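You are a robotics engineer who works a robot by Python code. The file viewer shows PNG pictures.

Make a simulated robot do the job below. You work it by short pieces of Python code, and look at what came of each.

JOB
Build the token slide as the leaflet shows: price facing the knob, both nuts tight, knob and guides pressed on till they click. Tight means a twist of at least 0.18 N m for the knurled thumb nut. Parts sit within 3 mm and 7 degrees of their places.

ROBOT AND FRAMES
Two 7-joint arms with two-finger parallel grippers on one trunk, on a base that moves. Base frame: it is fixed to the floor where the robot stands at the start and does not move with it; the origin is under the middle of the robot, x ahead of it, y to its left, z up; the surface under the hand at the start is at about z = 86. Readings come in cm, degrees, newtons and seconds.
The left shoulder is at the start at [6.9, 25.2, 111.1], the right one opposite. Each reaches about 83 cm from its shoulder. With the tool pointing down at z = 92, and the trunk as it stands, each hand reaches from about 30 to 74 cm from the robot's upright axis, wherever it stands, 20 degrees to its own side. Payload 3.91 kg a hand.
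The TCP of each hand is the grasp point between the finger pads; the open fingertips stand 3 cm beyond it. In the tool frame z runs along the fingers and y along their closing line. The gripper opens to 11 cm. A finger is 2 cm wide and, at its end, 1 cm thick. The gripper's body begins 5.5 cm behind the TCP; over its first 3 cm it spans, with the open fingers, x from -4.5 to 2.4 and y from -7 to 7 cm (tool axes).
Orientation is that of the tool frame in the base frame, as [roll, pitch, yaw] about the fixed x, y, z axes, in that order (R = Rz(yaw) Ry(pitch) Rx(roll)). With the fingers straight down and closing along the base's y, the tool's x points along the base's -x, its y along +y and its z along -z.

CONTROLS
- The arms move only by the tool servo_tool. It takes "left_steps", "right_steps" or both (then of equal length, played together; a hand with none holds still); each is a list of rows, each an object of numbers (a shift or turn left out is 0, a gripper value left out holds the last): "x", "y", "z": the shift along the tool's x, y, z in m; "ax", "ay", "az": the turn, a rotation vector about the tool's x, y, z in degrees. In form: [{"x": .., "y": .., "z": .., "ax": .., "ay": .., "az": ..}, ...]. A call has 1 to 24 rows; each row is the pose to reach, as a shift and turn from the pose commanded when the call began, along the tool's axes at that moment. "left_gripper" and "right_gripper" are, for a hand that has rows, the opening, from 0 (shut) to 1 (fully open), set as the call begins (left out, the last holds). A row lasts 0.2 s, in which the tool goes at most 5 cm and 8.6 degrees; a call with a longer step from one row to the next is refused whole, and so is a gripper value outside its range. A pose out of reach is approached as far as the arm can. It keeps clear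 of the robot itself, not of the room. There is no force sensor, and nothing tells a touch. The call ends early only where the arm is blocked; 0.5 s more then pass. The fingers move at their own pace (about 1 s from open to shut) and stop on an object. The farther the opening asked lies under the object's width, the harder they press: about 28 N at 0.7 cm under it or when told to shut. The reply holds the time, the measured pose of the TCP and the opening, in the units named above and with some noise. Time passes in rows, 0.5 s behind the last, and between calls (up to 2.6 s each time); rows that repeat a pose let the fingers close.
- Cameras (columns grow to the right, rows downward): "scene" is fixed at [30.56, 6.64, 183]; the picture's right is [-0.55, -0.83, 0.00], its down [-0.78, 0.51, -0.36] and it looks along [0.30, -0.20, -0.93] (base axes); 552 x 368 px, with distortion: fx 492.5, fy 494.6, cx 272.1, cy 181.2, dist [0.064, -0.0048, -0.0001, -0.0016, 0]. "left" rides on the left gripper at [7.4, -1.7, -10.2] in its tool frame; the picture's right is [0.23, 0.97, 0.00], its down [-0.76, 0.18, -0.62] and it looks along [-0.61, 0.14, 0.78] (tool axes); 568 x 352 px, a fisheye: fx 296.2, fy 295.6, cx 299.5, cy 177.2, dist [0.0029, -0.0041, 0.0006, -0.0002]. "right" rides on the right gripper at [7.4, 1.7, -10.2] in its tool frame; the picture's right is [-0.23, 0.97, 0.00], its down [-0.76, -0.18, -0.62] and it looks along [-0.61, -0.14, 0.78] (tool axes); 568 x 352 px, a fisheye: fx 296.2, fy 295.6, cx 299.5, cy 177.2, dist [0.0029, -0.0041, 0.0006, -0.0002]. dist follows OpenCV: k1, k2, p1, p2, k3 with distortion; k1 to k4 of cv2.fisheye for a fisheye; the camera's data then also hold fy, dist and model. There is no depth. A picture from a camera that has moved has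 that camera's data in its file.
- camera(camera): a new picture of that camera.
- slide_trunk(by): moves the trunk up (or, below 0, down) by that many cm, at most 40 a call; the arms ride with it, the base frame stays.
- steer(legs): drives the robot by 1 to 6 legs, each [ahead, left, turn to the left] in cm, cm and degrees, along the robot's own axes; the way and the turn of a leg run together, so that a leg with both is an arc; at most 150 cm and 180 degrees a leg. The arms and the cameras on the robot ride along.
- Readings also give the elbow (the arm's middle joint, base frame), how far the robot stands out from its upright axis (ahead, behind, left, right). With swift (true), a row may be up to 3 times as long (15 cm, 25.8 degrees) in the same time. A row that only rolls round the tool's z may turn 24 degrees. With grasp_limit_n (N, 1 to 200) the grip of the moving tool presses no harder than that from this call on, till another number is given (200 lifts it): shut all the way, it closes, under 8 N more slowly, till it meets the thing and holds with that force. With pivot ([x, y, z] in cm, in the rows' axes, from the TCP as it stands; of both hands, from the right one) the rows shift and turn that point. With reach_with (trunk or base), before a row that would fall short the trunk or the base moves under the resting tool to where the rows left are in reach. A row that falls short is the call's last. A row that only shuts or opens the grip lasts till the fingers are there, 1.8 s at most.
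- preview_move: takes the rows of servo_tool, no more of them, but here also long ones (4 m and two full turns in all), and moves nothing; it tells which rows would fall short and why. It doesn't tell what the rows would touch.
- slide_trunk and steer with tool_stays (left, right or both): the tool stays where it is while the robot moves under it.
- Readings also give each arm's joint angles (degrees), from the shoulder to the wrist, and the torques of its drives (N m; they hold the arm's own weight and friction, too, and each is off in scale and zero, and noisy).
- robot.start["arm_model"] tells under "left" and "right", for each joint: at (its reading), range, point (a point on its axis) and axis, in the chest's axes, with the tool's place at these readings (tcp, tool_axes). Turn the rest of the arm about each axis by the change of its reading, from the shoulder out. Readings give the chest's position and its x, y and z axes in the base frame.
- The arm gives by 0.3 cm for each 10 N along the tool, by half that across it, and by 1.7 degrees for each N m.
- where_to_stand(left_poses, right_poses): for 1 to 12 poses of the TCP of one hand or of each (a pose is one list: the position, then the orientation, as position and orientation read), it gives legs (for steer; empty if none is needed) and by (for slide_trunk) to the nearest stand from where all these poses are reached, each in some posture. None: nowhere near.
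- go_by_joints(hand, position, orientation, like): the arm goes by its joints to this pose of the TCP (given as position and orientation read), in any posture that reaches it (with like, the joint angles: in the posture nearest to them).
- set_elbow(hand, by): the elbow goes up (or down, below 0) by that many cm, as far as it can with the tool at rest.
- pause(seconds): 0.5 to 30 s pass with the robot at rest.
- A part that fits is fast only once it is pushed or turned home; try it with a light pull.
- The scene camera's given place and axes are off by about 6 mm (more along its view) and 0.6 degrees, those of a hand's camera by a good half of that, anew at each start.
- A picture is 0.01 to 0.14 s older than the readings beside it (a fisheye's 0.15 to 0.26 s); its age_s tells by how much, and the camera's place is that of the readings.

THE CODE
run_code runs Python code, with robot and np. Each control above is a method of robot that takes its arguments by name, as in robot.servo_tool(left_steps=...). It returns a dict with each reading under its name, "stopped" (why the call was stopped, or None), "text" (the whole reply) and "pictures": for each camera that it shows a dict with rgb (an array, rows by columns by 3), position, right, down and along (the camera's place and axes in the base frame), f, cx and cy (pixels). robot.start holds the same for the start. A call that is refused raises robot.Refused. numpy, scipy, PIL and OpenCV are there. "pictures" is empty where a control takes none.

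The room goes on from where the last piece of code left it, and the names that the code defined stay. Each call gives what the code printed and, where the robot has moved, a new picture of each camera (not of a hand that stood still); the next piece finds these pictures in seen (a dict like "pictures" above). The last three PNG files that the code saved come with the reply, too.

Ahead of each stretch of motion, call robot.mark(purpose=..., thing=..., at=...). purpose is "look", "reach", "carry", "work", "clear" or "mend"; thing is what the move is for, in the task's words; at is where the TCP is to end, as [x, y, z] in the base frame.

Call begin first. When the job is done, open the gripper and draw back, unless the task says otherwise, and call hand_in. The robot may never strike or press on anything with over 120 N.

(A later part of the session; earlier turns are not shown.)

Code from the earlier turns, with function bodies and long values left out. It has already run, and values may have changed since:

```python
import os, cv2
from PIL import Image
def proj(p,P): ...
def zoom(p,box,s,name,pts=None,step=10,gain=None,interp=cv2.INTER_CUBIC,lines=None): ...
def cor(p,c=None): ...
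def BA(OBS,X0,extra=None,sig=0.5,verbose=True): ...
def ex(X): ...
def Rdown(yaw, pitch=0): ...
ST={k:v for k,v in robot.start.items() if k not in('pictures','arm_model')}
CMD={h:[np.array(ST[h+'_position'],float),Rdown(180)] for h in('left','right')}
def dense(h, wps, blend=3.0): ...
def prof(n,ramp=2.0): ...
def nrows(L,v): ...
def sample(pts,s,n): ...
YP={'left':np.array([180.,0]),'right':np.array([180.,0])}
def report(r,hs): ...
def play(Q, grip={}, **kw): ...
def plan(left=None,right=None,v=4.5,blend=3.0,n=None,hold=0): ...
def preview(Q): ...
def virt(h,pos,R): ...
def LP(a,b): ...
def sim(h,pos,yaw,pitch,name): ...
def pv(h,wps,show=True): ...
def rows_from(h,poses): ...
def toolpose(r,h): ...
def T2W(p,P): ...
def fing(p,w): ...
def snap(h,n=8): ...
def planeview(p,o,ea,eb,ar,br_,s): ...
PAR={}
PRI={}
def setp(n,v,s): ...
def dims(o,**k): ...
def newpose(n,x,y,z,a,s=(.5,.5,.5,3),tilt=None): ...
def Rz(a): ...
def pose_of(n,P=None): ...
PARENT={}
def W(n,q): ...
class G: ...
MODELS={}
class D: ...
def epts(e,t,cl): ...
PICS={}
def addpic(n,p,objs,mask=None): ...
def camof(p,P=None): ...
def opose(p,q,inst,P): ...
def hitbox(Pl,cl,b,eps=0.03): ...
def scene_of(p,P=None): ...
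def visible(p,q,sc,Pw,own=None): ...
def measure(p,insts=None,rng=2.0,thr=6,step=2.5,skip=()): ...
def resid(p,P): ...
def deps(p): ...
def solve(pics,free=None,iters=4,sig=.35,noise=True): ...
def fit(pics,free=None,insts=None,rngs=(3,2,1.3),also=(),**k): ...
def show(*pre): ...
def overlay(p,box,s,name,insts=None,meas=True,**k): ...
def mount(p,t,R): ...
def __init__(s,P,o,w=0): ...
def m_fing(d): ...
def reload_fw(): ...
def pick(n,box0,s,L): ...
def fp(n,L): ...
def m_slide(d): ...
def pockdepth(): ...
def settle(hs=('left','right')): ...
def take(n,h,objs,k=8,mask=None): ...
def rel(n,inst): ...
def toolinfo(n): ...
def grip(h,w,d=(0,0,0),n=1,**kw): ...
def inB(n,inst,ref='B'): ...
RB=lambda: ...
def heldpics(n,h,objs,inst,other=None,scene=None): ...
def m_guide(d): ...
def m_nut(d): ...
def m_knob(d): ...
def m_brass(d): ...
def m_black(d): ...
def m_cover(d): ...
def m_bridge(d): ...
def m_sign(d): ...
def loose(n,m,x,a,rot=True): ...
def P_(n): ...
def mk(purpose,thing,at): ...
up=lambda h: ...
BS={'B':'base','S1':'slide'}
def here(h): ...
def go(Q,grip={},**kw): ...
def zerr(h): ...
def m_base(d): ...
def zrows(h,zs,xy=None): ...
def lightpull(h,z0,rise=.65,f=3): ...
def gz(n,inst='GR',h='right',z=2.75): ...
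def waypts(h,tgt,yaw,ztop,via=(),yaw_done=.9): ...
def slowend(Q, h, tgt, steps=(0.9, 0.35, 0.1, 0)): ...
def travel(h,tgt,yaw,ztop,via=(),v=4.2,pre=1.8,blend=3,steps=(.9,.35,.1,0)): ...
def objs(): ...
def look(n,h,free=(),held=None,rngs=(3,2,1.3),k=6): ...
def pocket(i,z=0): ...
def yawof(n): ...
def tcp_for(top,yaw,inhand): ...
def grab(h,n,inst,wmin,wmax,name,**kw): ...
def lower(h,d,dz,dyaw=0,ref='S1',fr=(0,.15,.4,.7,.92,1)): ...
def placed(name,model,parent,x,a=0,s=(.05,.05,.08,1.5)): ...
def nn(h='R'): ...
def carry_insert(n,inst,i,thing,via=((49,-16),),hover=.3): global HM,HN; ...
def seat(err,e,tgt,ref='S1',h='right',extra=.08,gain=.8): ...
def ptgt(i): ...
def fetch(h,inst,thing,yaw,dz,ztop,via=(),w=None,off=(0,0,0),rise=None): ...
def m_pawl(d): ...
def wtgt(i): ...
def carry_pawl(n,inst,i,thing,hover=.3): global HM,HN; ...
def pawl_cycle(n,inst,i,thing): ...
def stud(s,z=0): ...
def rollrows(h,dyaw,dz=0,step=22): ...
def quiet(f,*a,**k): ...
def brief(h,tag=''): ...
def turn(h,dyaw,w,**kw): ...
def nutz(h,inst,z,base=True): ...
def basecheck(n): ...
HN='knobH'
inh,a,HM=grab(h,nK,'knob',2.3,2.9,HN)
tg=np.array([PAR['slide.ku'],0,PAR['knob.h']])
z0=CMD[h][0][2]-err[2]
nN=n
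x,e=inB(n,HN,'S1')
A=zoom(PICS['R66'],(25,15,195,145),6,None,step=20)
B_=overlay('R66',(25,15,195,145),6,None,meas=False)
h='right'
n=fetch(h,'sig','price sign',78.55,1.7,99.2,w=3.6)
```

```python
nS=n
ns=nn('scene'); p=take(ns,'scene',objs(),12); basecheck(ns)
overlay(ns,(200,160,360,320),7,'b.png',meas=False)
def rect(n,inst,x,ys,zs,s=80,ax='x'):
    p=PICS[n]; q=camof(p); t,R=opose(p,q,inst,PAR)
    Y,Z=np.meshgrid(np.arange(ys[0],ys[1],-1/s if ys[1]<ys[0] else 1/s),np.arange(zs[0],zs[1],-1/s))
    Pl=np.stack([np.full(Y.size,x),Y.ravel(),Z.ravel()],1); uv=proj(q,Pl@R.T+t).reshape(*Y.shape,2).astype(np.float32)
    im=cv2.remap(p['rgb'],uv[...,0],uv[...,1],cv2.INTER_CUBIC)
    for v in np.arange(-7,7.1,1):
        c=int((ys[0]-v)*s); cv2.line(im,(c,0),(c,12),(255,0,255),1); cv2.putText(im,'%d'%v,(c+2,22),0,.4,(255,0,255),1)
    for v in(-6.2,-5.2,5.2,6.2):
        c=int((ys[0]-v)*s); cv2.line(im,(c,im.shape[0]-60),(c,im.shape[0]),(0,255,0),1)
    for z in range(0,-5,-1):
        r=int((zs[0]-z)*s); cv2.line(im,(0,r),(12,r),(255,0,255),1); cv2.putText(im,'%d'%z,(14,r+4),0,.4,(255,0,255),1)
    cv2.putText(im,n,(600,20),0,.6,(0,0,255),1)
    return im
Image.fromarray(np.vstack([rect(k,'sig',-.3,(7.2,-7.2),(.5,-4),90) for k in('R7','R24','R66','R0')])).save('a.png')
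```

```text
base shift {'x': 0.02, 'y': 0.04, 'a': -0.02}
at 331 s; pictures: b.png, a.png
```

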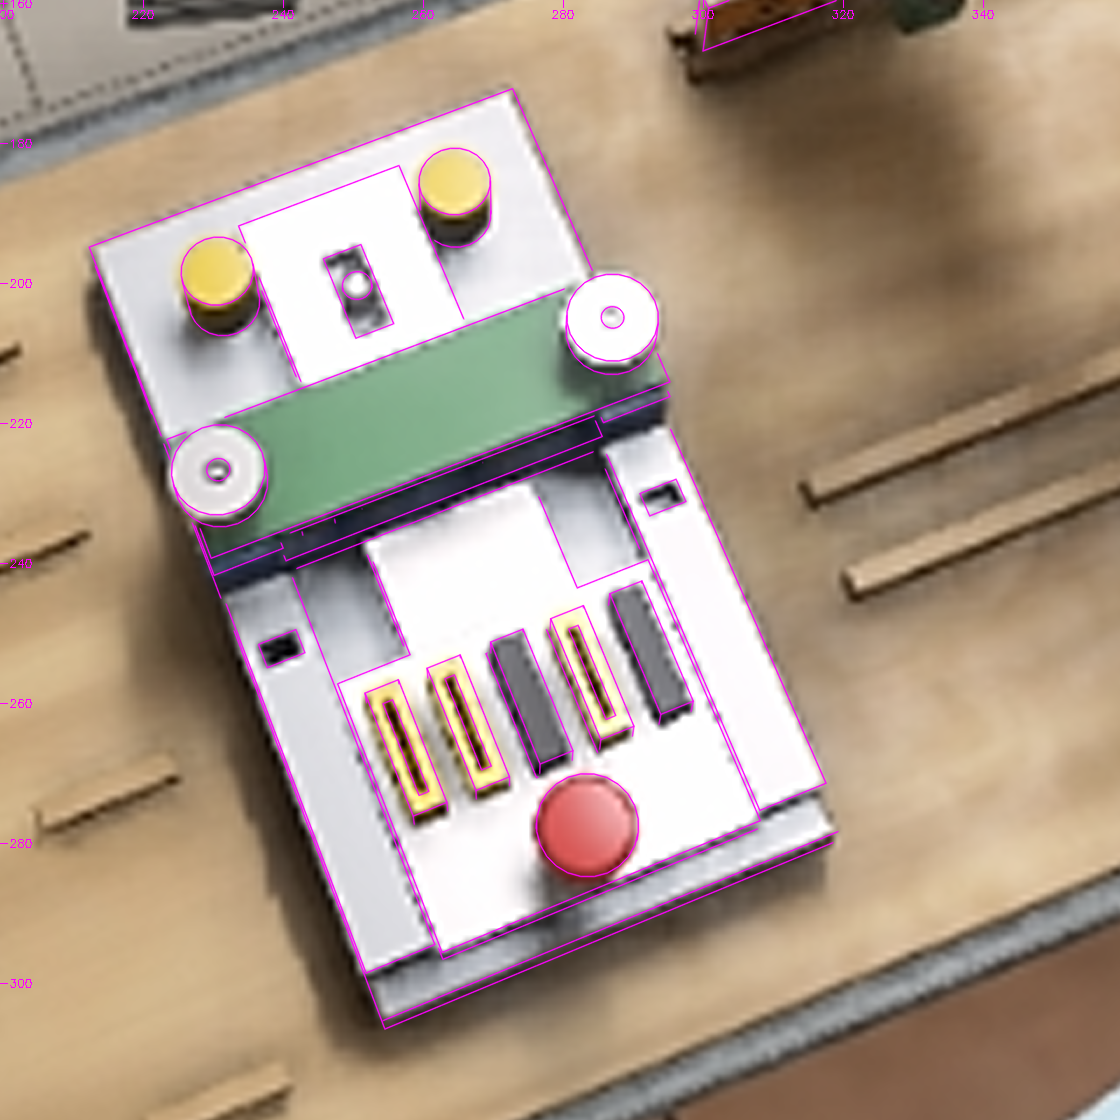

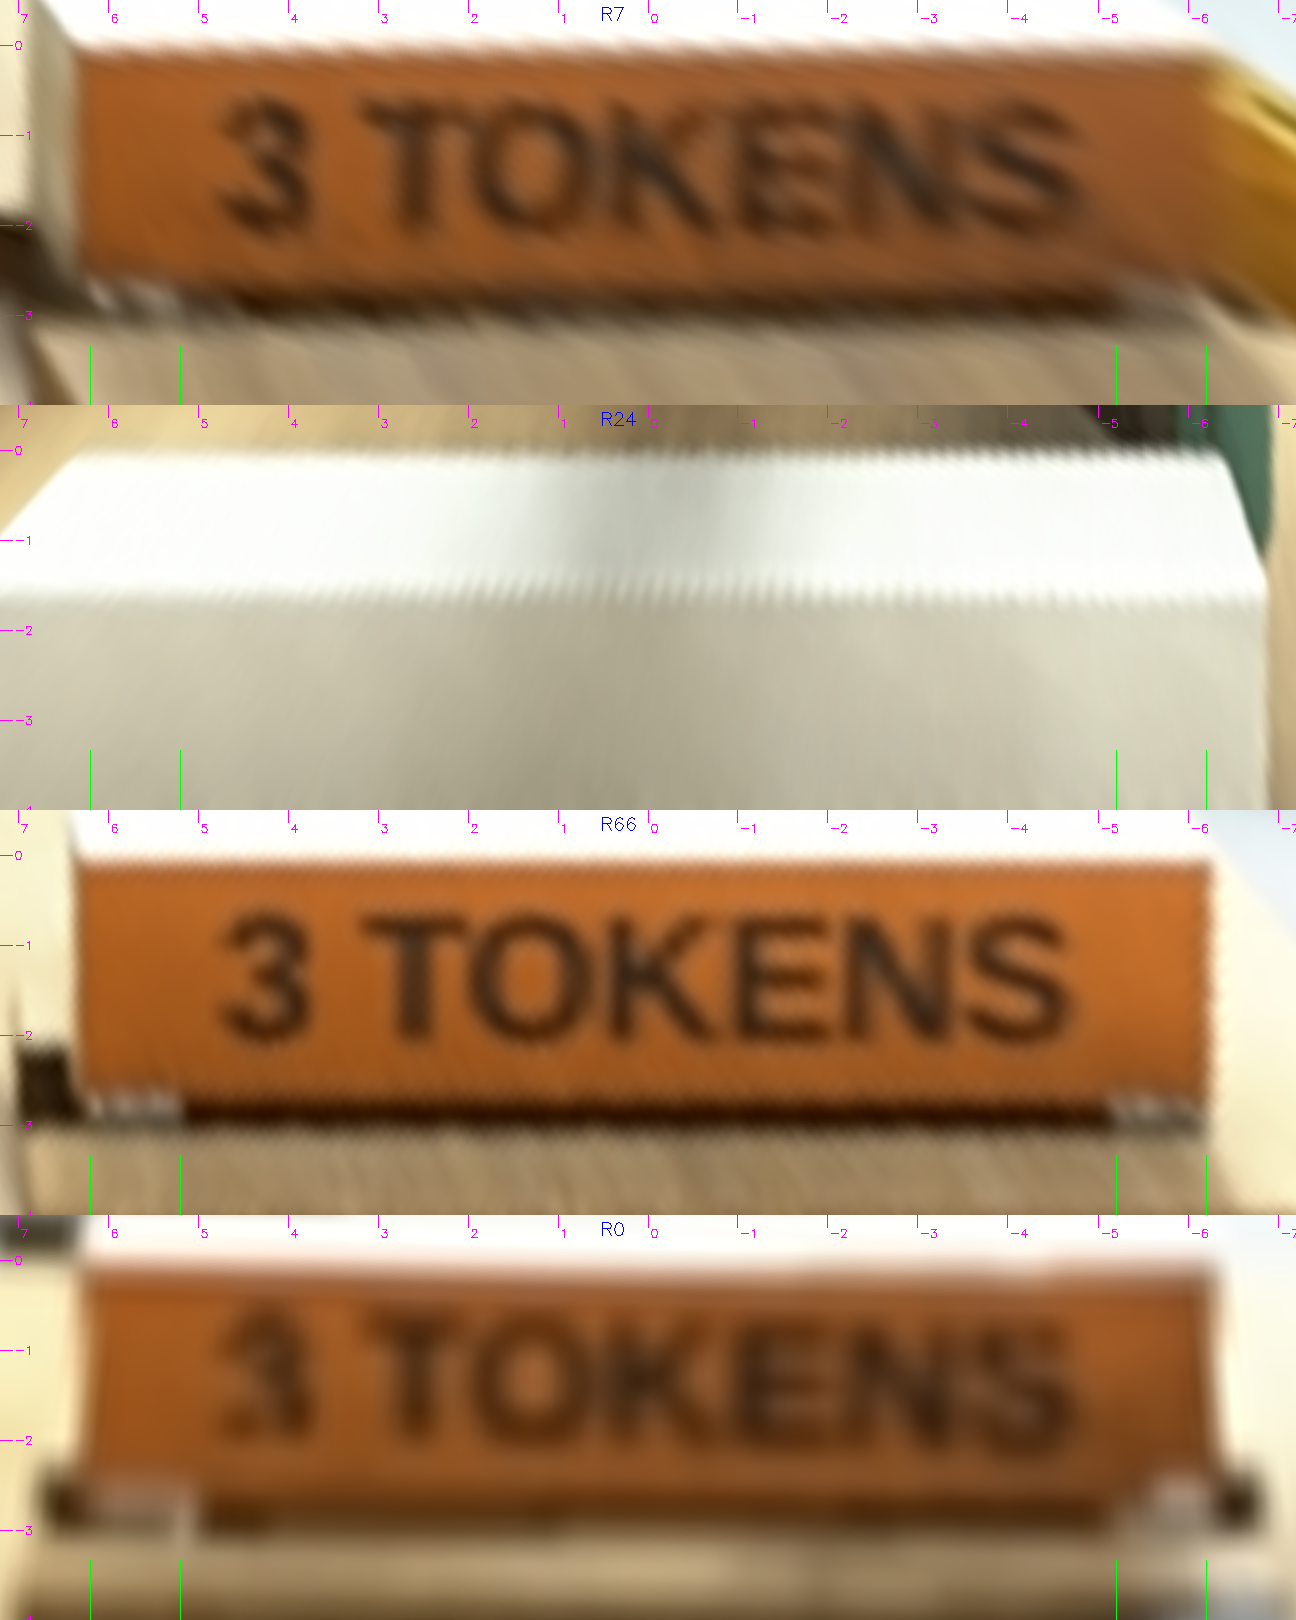

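```python
Gcls=type(MODELS['sign'](D(PAR,'sign')))
for k,v,s in(('t',.295,.01),('l',6.30,.02),('h',2.7,.05),('H',4.03,.05)): setp('sign2.'+k,v,s)
def m_sign2(d):
    g=Gcls(); g.box('p',-d.t,d.t,-d.l,d.l,-d.h,0,bot='',vert=True)
    for s,nm in((1,'a'),(-1,'b')):
        v0,v1=sorted((s*5.19,s*6.19)); g.B.append((-d.t,d.t,v0,v1,-d.H,-d.h)); g.rect(nm+'f',-d.t,d.t,v0,v1,-d.H)
        for i,(u,v) in enumerate([(-d.t,v0),(d.t,v0),(d.t,v1),(-d.t,v1)]): g.line(nm+'v%d'%i,(u,v,-d.H),(u,v,-d.h))
    return g
MODELS['sign2']=m_sign2; print(list(m_sign2(D(PAR,'sign2')).E))
h='right'; HN='signH'
inh,a,_=grab(h,nS,'sig',.2,.8,HN); HM='sign2'; inh[0]-=.04
newpose(HN,inh[0],0,inh[2],90,(.12,.04,.05,.6),tilt=.5)
tg=np.array([PAR['base.su'],0,4.1]); yw=yawof('B')+90; g=tcp_for(W('B',tg+up(1.85)),yw,inh)
Q=travel(h,g,yw,101.7,pre=1.6,steps=(.7,.2,0),blend=3); print(Q[h].round(2))
tb,Rb=pose_of('B'); print(((Q[h][:,:3]-tb)@Rb-[0,0,5.75]).round(1))
```

```text
['pr', 'pf', 'pl', 'pn', 'p_br', 'p_bf', 'p_bl', 'p_bn', 'p_v0', 'p_v1', 'p_v2', 'p_v3', 'afr', 'aff', 'afl', 'afn', 'av0', 'av1', 'av2', 'av3', 'bfr', 'bff', 'bfl', 'bfn', 'bv0', 'bv1', 'bv2', 'bv3']
t 332.2 stopped: None
  right pos [61.31, -27.18, 92.47] err [ 0.07   0.033 -0.055] rot err [ 0.118  0.078 -0.05 ] w 0.48 
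    q [114.0, 37.6, -82.2, 74.7, -94.6, 93.8, -41.7] tq [19.85, -0.37, 7.75, -0.07, -0.22, 0.1, -0.14]
  > right joints allow a turn about the tool's z of: [210.0, -130.0]
  chest [5.1, -0.11, 112.56]
[[ 61.24 -27.21  94.07  78.55   0.  ]
 [ 61.24 -27.21  97.54  78.55   0.  ]
 [ 60.87 -26.35 101.12  78.55   0.  ]
 [ 59.39 -22.92 101.7   78.53   0.  ]
 [ 57.86 -19.38 101.7   78.52   0.  ]
 [ 56.33 -15.85 101.7   78.51   0.  ]
 [ 54.8  -12.31 101.7   78.5    0.  ]
 [ 53.27  -8.77 101.7   78.48   0.  ]
 [ 52.04  -5.93 100.07  78.47   0.  ]
 [ 52.04  -5.92  97.96  78.47   0.  ]
 [ 52.04  -5.92  97.06  78.47   0.  ]
 [ 52.04  -5.92  96.56  78.47   0.  ]
 [ 52.04  -5.92  96.36  78.47   0.  ]]
[[  4.3 -19.   -0.4]
 [  4.3 -19.    3.1]
 [  3.7 -18.2   6.7]
 [  1.6 -15.1   7.2]
 [ -0.6 -12.    7.2]
 [ -2.8  -8.8   7.2]
 [ -5.   -5.6   7.2]
 [ -7.2  -2.5   7.2]
 [ -9.    0.1   5.6]
 [ -9.    0.1   3.5]
 [ -9.    0.1   2.6]
 [ -9.    0.1   2.1]
 [ -9.    0.1   1.9]]
at 332 s; pictures: scene, right
```

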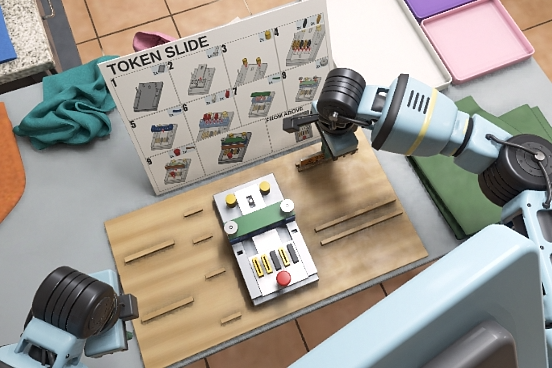

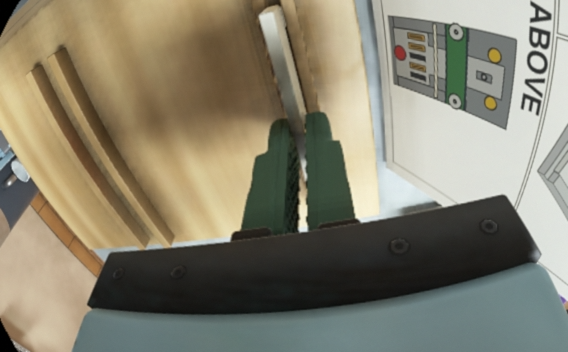

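```python
mk('carry','price sign',tcp_for(W('B',tg),yw,inh)); go(Q); settle([h]); n=nn(h)
look(n,h,free=[HN],held=(HN,HM)); x,e=inB(n,HN,'B'); print('err',x-tg,e,'in hand',rel(n,HN)); toolinfo(n)
overlay(n,(190,0,420,240),5,'a.png',meas=False); zoom(PICS[n],(190,0,420,240),5,'b.png',step=20)
```

```text
t 335.3 stopped: None
  right pos [52.04, -5.9, 96.19] err [ 0.001  0.017 -0.166] rot err [0.118 0.078 0.026] w 0.48 
    q [120.2, 20.1, -85.5, 90.7, -88.4, 94.9, -7.8] tq [19.34, -0.1, 8.51, -0.59, -0.17, 0.22, -0.11]
  > right joints allow a turn about the tool's z of: [180.0, -160.0]
  chest [5.07, 0.09, 112.49]
t 335.8 stopped: None
  right pos [51.97, -5.84, 96.22] err [-0.069  0.077 -0.136] rot err [0.118 0.078 0.026] w 0.48 
    q [120.2, 20.1, -85.5, 90.6, -88.4, 94.9, -7.8] tq [18.82, -0.71, 8.47, -0.93, -0.25, 0.13, -0.13]
  chest [5.12, -0.14, 112.44]
R81:900/0.45
err [-0.027 -0.028  1.758] [ 0.892 -0.036 -0.05 ] in hand (array([ 0.082,  0.035, -1.71 ]), np.float64(89.9786432231968))
R81 fit [51.974 -5.928 96.276] cam-fit [-0.003  0.121 -0.089] read-fit [-0.004  0.088 -0.056] fit-cmd [-0.065 -0.01  -0.08 ] rot fit-cmd [ 0.03  -0.007 -0.029]
at 336 s; pictures: scene, right, a.png, b.png
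```

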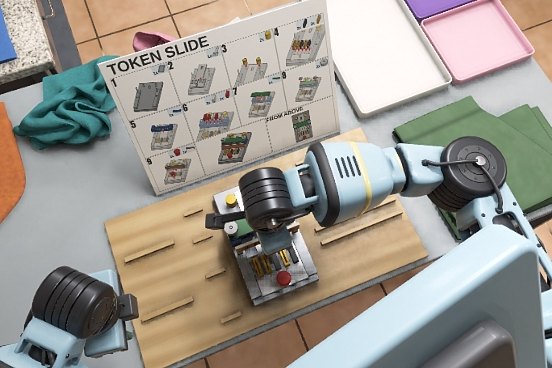

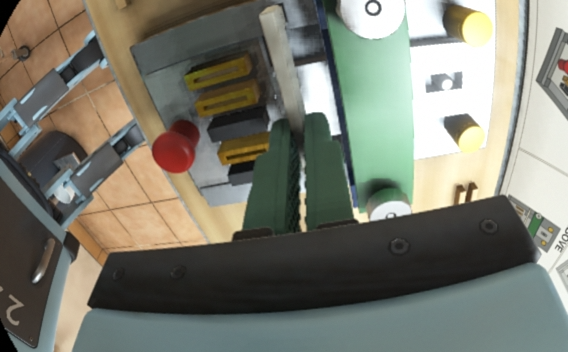

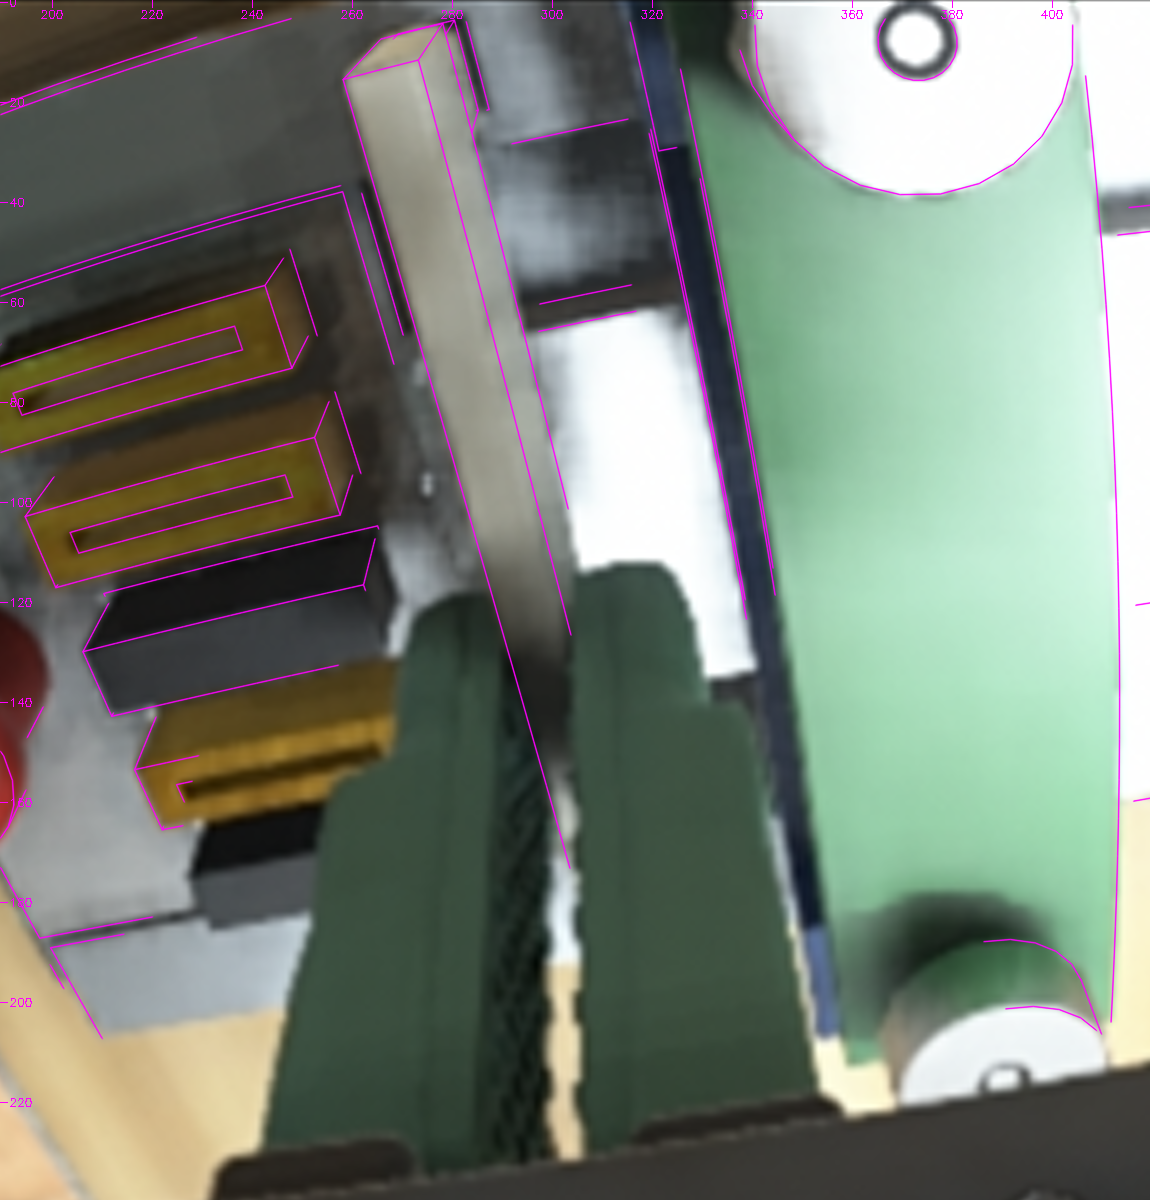

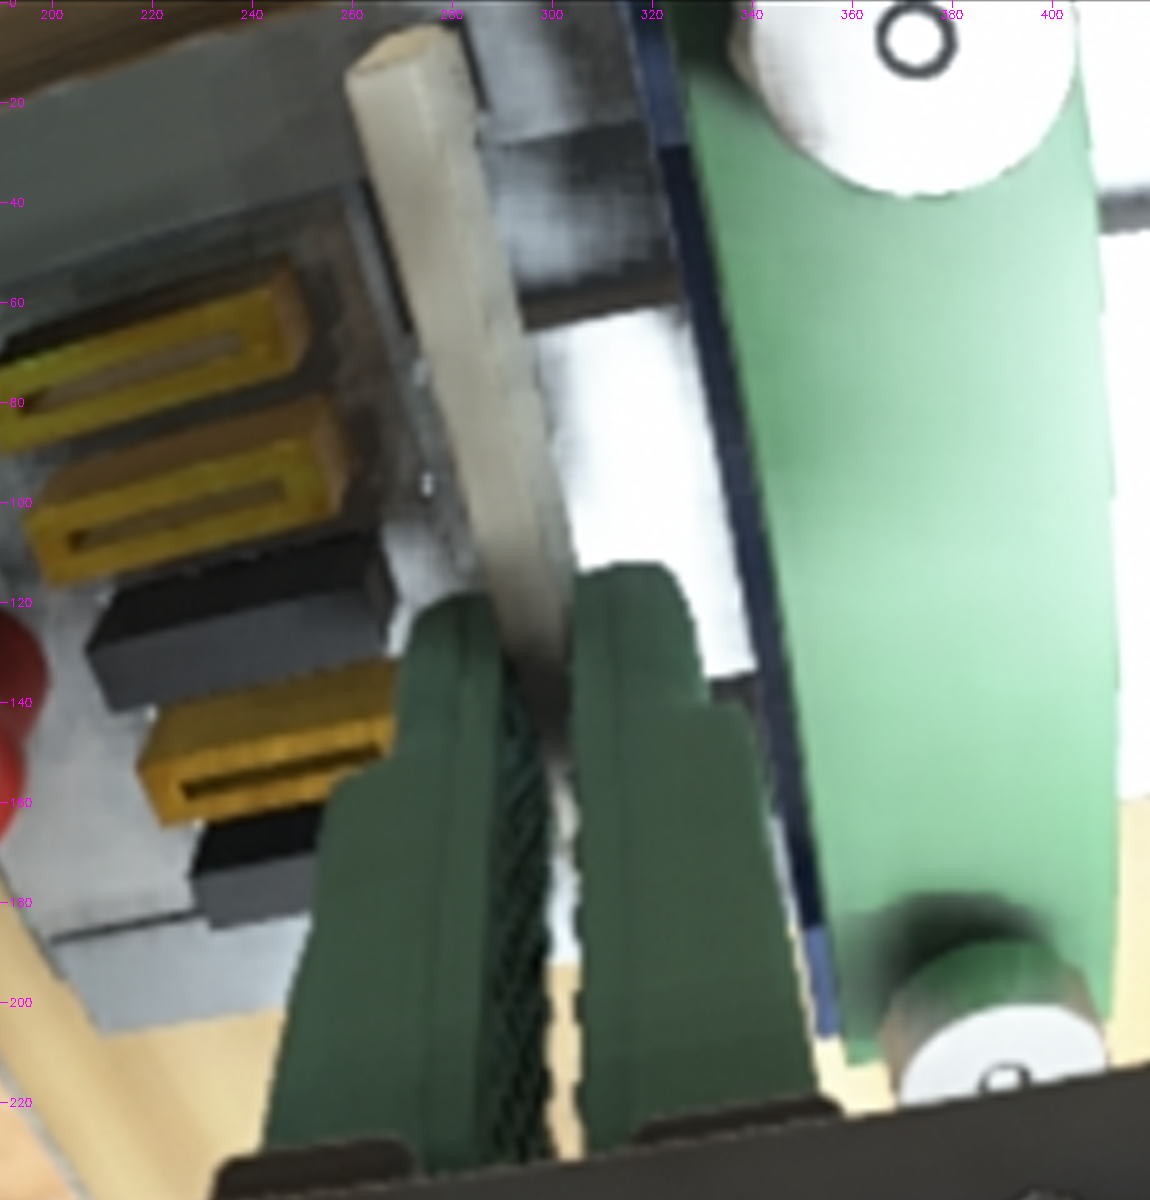

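```python
err=x-tg
lower(h,np.array([.025,0.]),-err[2]-.1,0,ref='B',fr=(.1,.22,.34,.5,.7,.88,1)); settle([h]); n=nn(h)
look(n,h,free=[HN],held=(HN,HM)); x,e=inB(n,HN,'B'); print('err',x-tg,e,'in hand',rel(n,HN)); toolinfo(n)
overlay(n,(190,0,420,240),5,'a.png',meas=False)
```

```text
t 337.3 stopped: None
  right pos [52.03, -5.83, 94.62] err [-0.033  0.092  0.122] rot err [ 0.078 -0.118  0.026] w 0.48 
    q [118.7, 20.1, -86.3, 90.9, -89.9, 93.6, -7.7] tq [17.65, -1.96, 6.74, 0.15, 0.12, 0.08, -0.04]
  > right joints allow a turn about the tool's z of: [180.0, -160.0]
  chest [5.1, -0.14, 112.44]
t 337.8 stopped: None
  right pos [52.02, -5.83, 94.62] err [-0.043  0.092  0.122] rot err [ 0.078 -0.118  0.026] w 0.48 
    q [118.7, 20.1, -86.3, 91.0, -90.0, 93.5, -7.6] tq [17.46, -1.37, 7.3, -0.16, 0.15, -0.06, -0.11]
  chest [5.11, -0.15, 112.44]
R82:875/0.43
err [-0.027  0.025  0.086] [ 0.839 -0.305 -0.095] in hand (array([ 0.08 ,  0.031, -1.708]), np.float64(89.98096118397521))
R82 fit [51.983 -5.877 94.602] cam-fit [0.038 0.098 0.07 ] read-fit [0.037 0.047 0.018] fit-cmd [-0.081  0.045  0.104] rot fit-cmd [ 0.024 -0.195 -0.076]
at 338 s; pictures: scene, right, a.png
```

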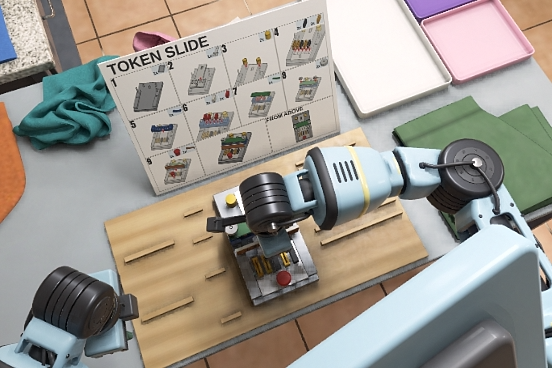

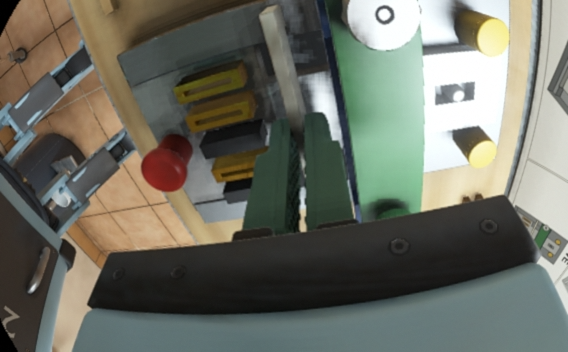

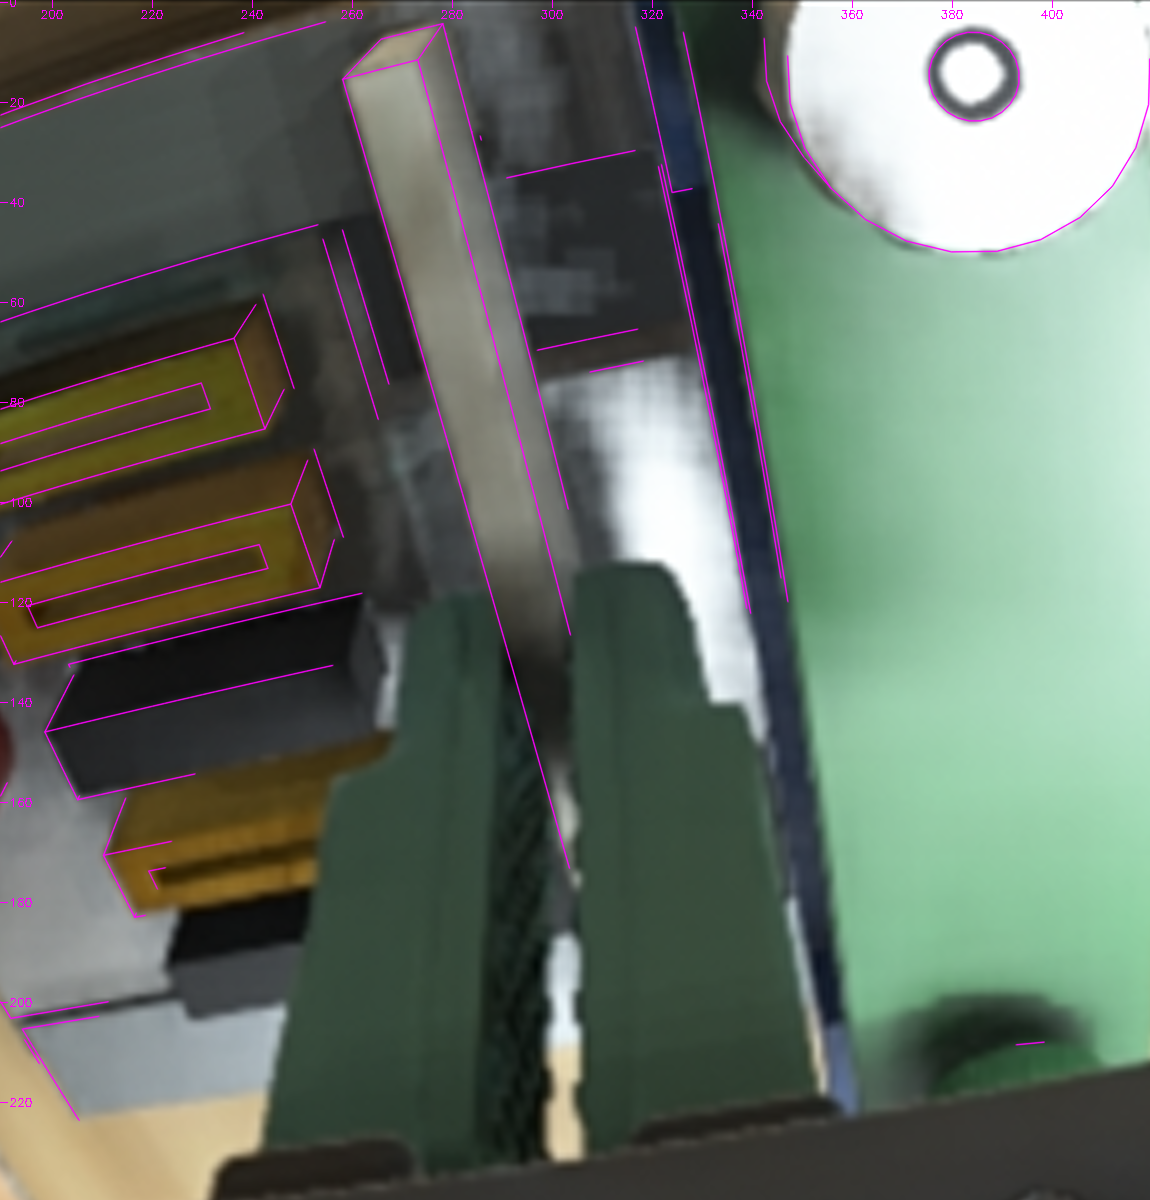

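```python
tgt=np.array([43,-24,104.]); c=CMD[h][0].copy(); y0=YP[h][0]
Q=plan(right=[(np.r_[c[:2],99.0],y0),(np.r_[c[:2]+[-.5,-1],102.5],y0+5),(tgt,172)],v=4.2,blend=1.5)
Q={h:np.r_[here(h),Q[h]]}; print(Q[h].round(1))
mk('clear','price sign',tgt); go(Q,grip={h:1.3})
placed('SG','sign2','B',(tg[0],0,4.15),0,(.08,.08,.15,.8))
```

```text
[[ 52.1  -5.9  94.5  78.5   0. ]
 [ 52.1  -5.9  96.1  78.5   0. ]
 [ 52.   -6.1  99.7  79.6   0. ]
 [ 51.3  -7.4 102.3  85.9   0. ]
 [ 50.6  -8.8 102.7  93.    0. ]
 [ 50.  -10.1 102.8 100.1   0. ]
 [ 49.3 -11.5 102.9 107.2   0. ]
 [ 48.6 -12.9 103.  114.3   0. ]
 [ 47.9 -14.3 103.1 121.5   0. ]
 [ 47.2 -15.6 103.3 128.6   0. ]
 [ 46.5 -17.  103.4 135.7   0. ]
 [ 45.8 -18.4 103.5 142.8   0. ]
 [ 45.1 -19.7 103.6 149.9   0. ]
 [ 44.4 -21.1 103.7 157.1   0. ]
 [ 43.8 -22.5 103.9 164.2   0. ]
 [ 43.2 -23.6 104.  169.9   0. ]
 [ 43.  -24.  104.  172.    0. ]]
t 341.8 stopped: None
  right pos [43.09, -23.91, 103.99] err [ 0.09  0.09 -0.01] rot err [ 0.044 -0.41   0.3  ] w 1.31 
    q [123.1, 53.1, -74.9, 118.8, -78.4, 104.9, -104.8] tq [13.96, -1.18, 7.56, -1.64, -0.15, 0.13, -0.14]
  > right joints allow a turn about the tool's z of: [280.0, -60.0]
  chest [5.1, 0.05, 112.85]
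at 342 s; pictures: scene, right
```

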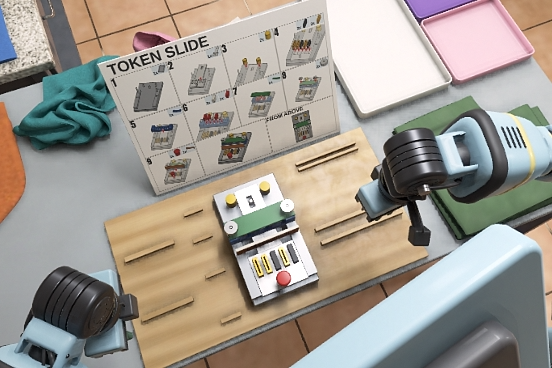

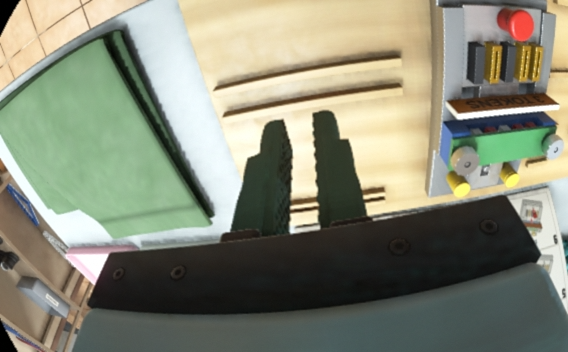

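```python
settle([h]); n=nn(h); ns=nn('scene')
take(n,h,objs(),12); take(ns,'scene',objs(),16)
fit([n],free=[],rngs=(3,2,1.3))
old={k:v for k,v in PAR.items() if '@' in k}
A=zoom(PICS[n],(415,0,568,215),7,None,step=20)[::-1,::-1]; Image.fromarray(np.ascontiguousarray(A)).save('a.png')
A=overlay(n,(415,0,568,215),7,None,meas=False)[::-1,::-1]; Image.fromarray(np.ascontiguousarray(A)).save('b.png')
A=zoom(PICS[ns],(205,165,330,315),6,None,step=20); B_=overlay(ns,(205,165,330,315),6,None,meas=False); Image.fromarray(np.hstack([A,B_])).save('c.png')
basecheck(ns)
for k in BS: print(k,PARENT.get(k),[round(PAR[k+'@'+q],2) for q in 'xyza'])
```

```text
t 342.3 stopped: None
  right pos [43.1, -23.88, 103.98] err [ 0.1   0.12 -0.02] rot err [-0.028 -0.198  0.1  ] w 1.31 
    q [123.1, 53.1, -75.0, 118.7, -78.4, 104.9, -104.6] tq [14.79, -1.74, 7.46, -1.98, -0.21, 0.14, -0.08]
  chest [5.1, 0.06, 112.85]
R83:931/0.36
base shift {'x': 0.02, 'y': 0.04, 'a': -0.03}
B None [60.83, -7.79, 88.71, -11.53]
S1 B [-0.03, -0.01, 1.21, 0.05]
GL B [1.49, 3.61, 2.75, 0.0]
GR B [1.49, -3.61, 2.74, 0.0]
i4 S1 [-12.98, -3.56, 1.38, -0.09]
i3 S1 [-13.0, -1.81, 1.35, -0.16]
i2 S1 [-12.99, -0.05, 1.33, -0.12]
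i1 S1 [-12.99, 1.8, 1.3, 0.0]
i0 S1 [-12.99, 3.6, 1.3, 0.0]
BR B [-5.07, 0.07, 3.88, 0.04]
p4 BR [0.03, -3.57, -0.1, 1.12]
p3 BR [0.01, -1.78, -0.07, 0.55]
p2 BR [0.05, -0.0, -0.05, 0.64]
p1 BR [0.04, 1.79, -0.07, 0.98]
p0 BR [-0.05, 3.53, -0.1, -0.47]
CV B [-4.98, -0.02, 4.4, -0.32]
NL B [-5.0, 5.69, 6.04, 0.0]
NR B [-5.0, -5.69, 6.02, 0.0]
KN S1 [-16.97, 0.0, 2.65, 0.0]
SG B [-8.98, 0.0, 4.15, 0.0]
at 342 s; pictures: scene, a.png, b.png, c.png
```

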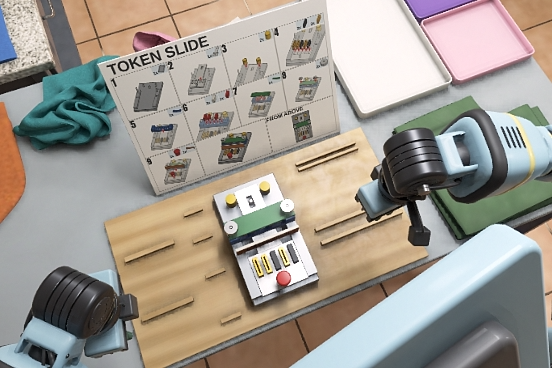

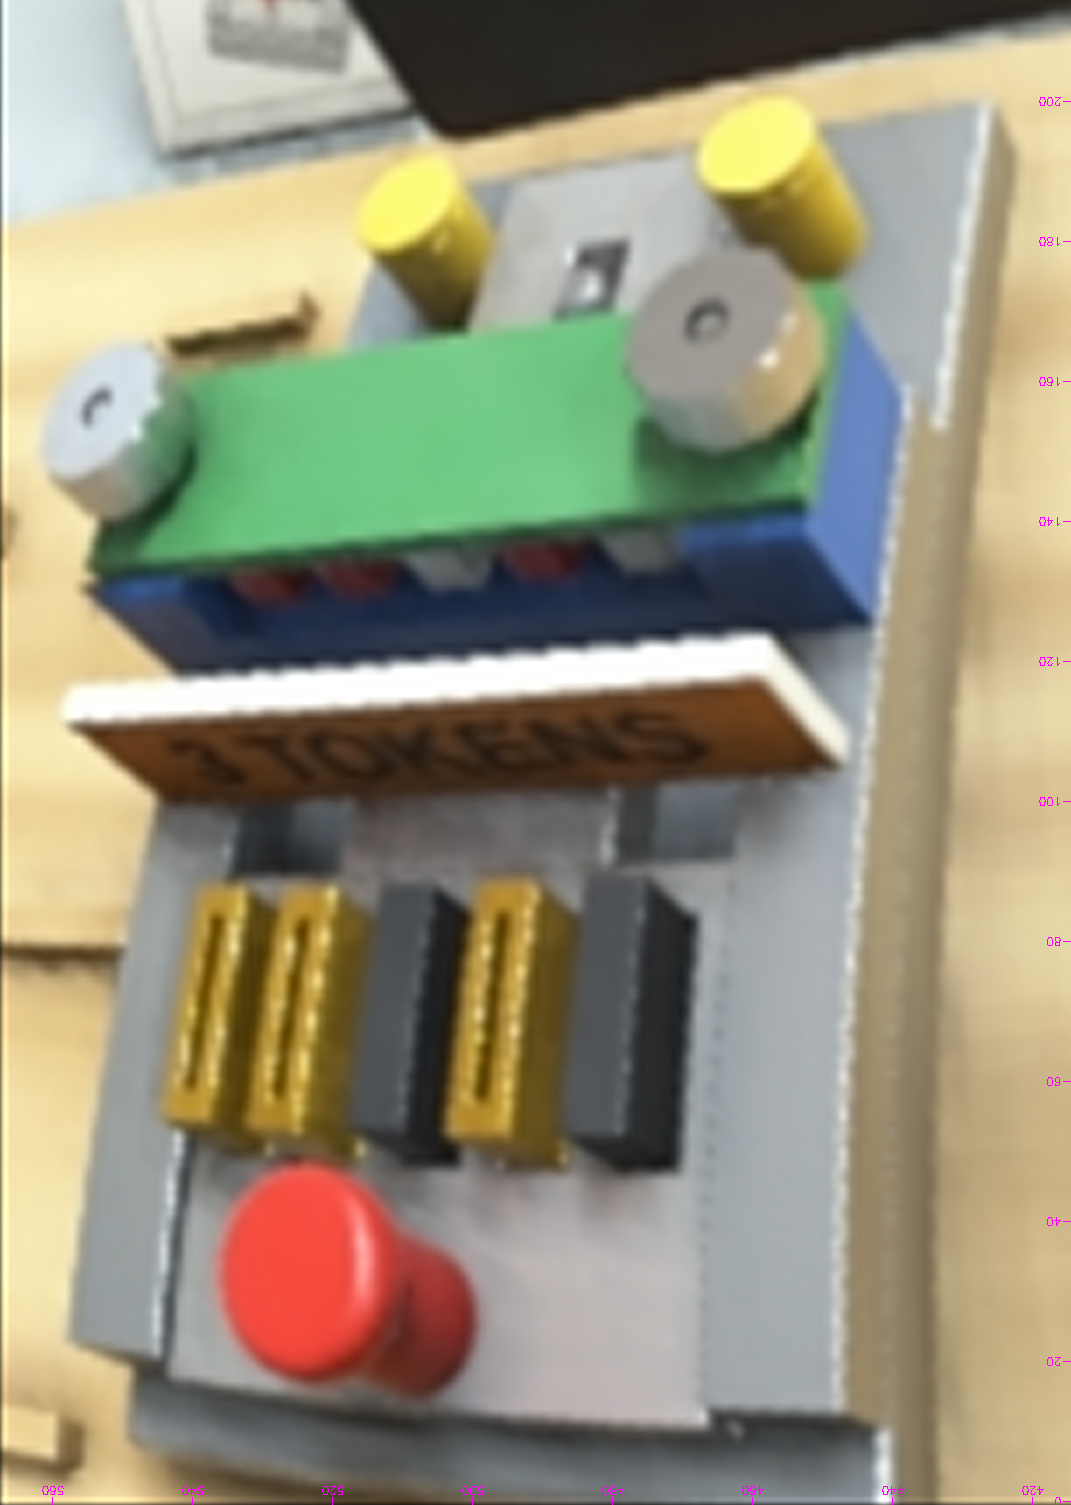

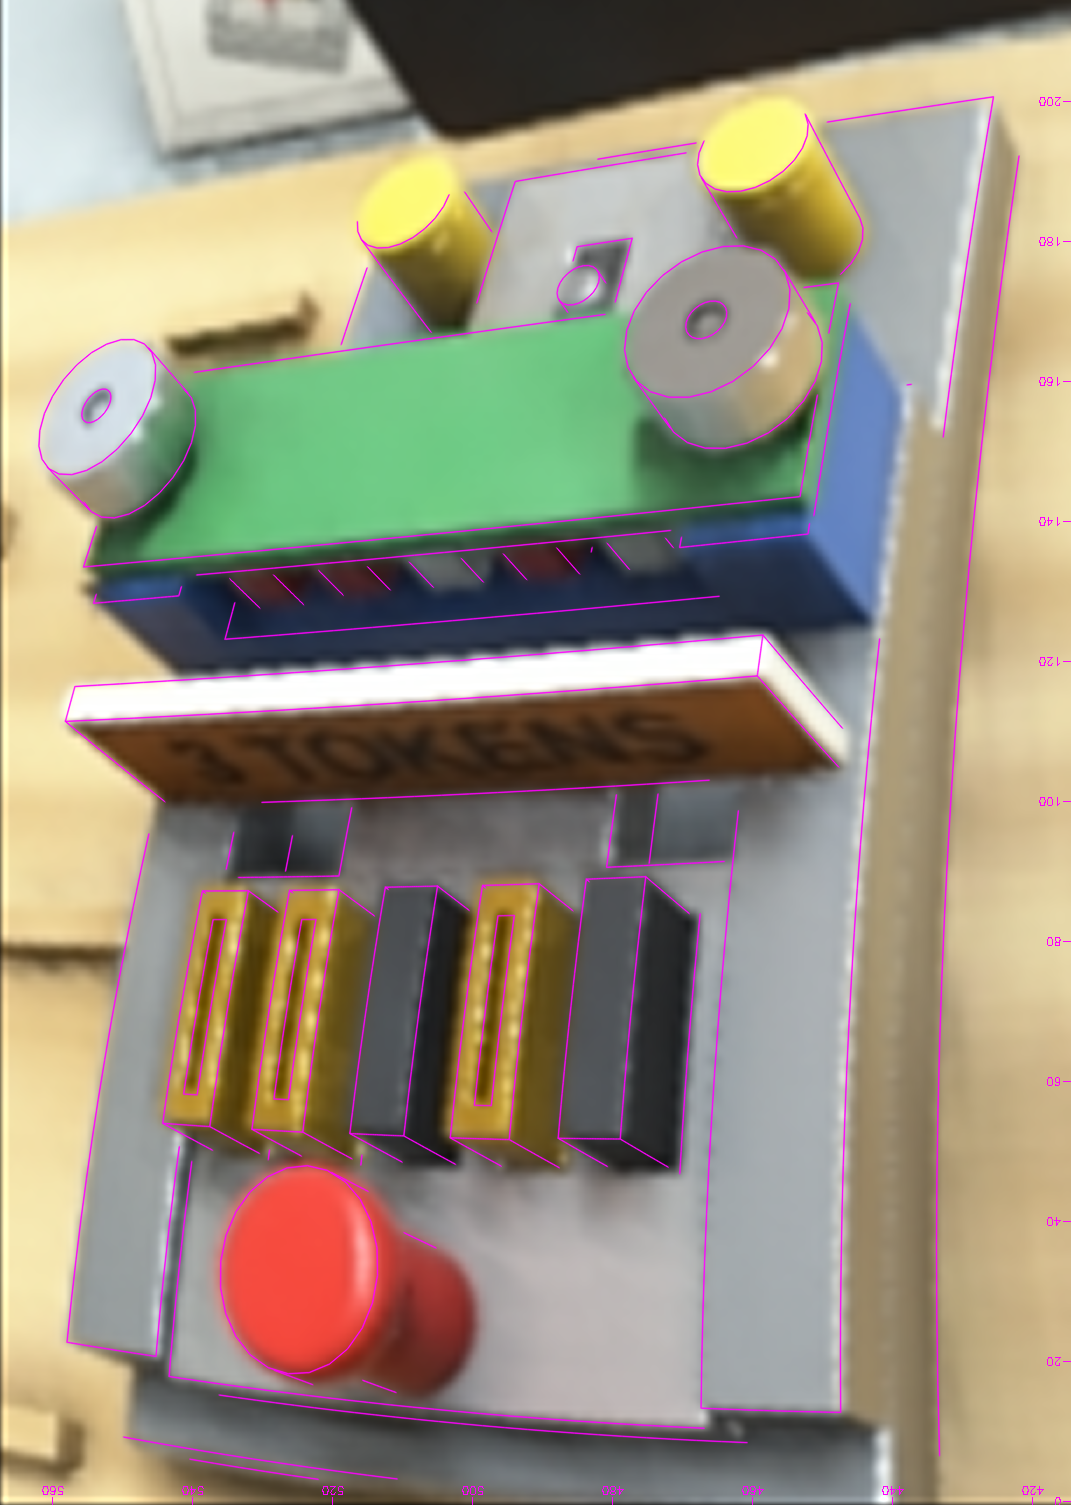

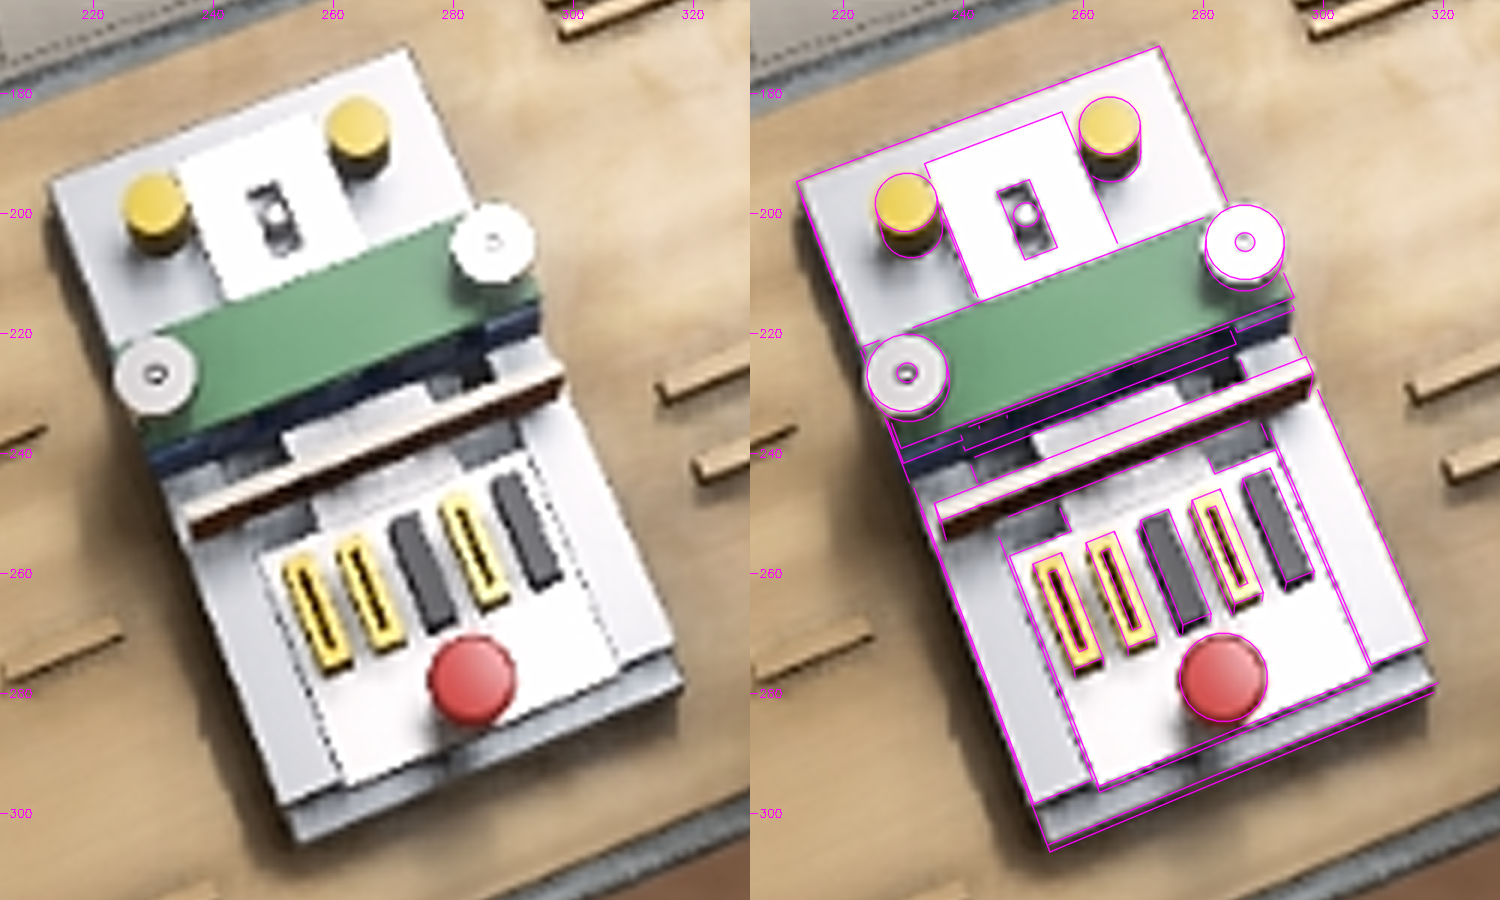

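```python
keys=['S1','GL','GR','KN','SG','NL','NR','CV','BR','i0','i1','i2','i3','i4']
oldP=dict(PAR); oldPRI=dict(PRI)
for k in keys:
    for q in 'xyz': PRI[k+'@'+q]=(PAR[k+'@'+q],.25)
    if k in('S1','SG','CV','BR') or k[0]=='i': PRI[k+'@a']=(PAR[k+'@a'],2.)
fit([n,ns],free=[k+'@' for k in keys],rngs=(2,1.3))
for k in keys: print(k,[round(PAR[k+'@'+q],2) for q in 'xyza'],'change',[round(PAR[k+'@'+q]-oldP[k+'@'+q],2) for q in 'xyza'])
PAR.update(oldP); PRI.update(oldPRI)
A=zoom(PICS['R79'],(380,0,535,140),7,None,step=200); Image.fromarray(np.ascontiguousarray(np.rot90(A))).save('a.png')
p=PICS[ns]; Image.fromarray(cv2.resize(p['rgb'],None,fx=2.5,fy=2.5,interpolation=cv2.INTER_CUBIC)).save('b.png')
p0=PICS['S0']; Image.fromarray(cv2.resize(p0['rgb'],None,fx=2.5,fy=2.5,interpolation=cv2.INTER_CUBIC)).save('c.png')
print(ST['left_position'],ST['left_gripper_width'],ST['right_position'],ST['right_gripper_width'])
```

```text
R83:951/0.33 S84:657/0.33
S1 [-0.01, 0.04, 1.18, 0.06] change [0.02, 0.05, -0.03, 0.01]
GL [1.5, 3.61, 2.69, 0.0] change [0.01, 0.01, -0.06, 0.0]
GR [1.54, -3.6, 2.69, 0.0] change [0.04, 0.01, -0.05, 0.0]
KN [-16.97, -0.01, 2.71, 0.0] change [-0.0, -0.01, 0.05, 0.0]
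SG [-9.04, -0.09, 4.28, -0.06] change [-0.06, -0.09, 0.13, -0.06]
NL [-4.98, 5.76, 6.0, 0.0] change [0.02, 0.07, -0.04, 0.0]
NR [-4.99, -5.67, 6.01, 0.0] change [0.01, 0.02, -0.01, 0.0]
CV [-4.93, 0.08, 4.34, -0.05] change [0.05, 0.1, -0.06, 0.27]
BR [-5.08, 0.13, 3.91, -0.08] change [-0.02, 0.06, 0.03, -0.12]
i0 [-12.96, 3.55, 1.39, 0.37] change [0.03, -0.05, 0.09, 0.37]
i1 [-13.0, 1.8, 1.4, 0.14] change [-0.01, -0.0, 0.1, 0.14]
i2 [-12.93, 0.04, 1.32, -0.43] change [0.06, 0.09, -0.01, -0.31]
i3 [-12.96, -1.79, 1.4, 0.18] change [0.04, 0.02, 0.05, 0.34]
i4 [-12.92, -3.5, 1.28, 0.12] change [0.07, 0.06, -0.1, 0.21]
[51.98, 22.23, 101.91] 3.83 [43.1, -23.88, 103.98] 1.31
at 342 s; pictures: a.png, b.png, c.png
```

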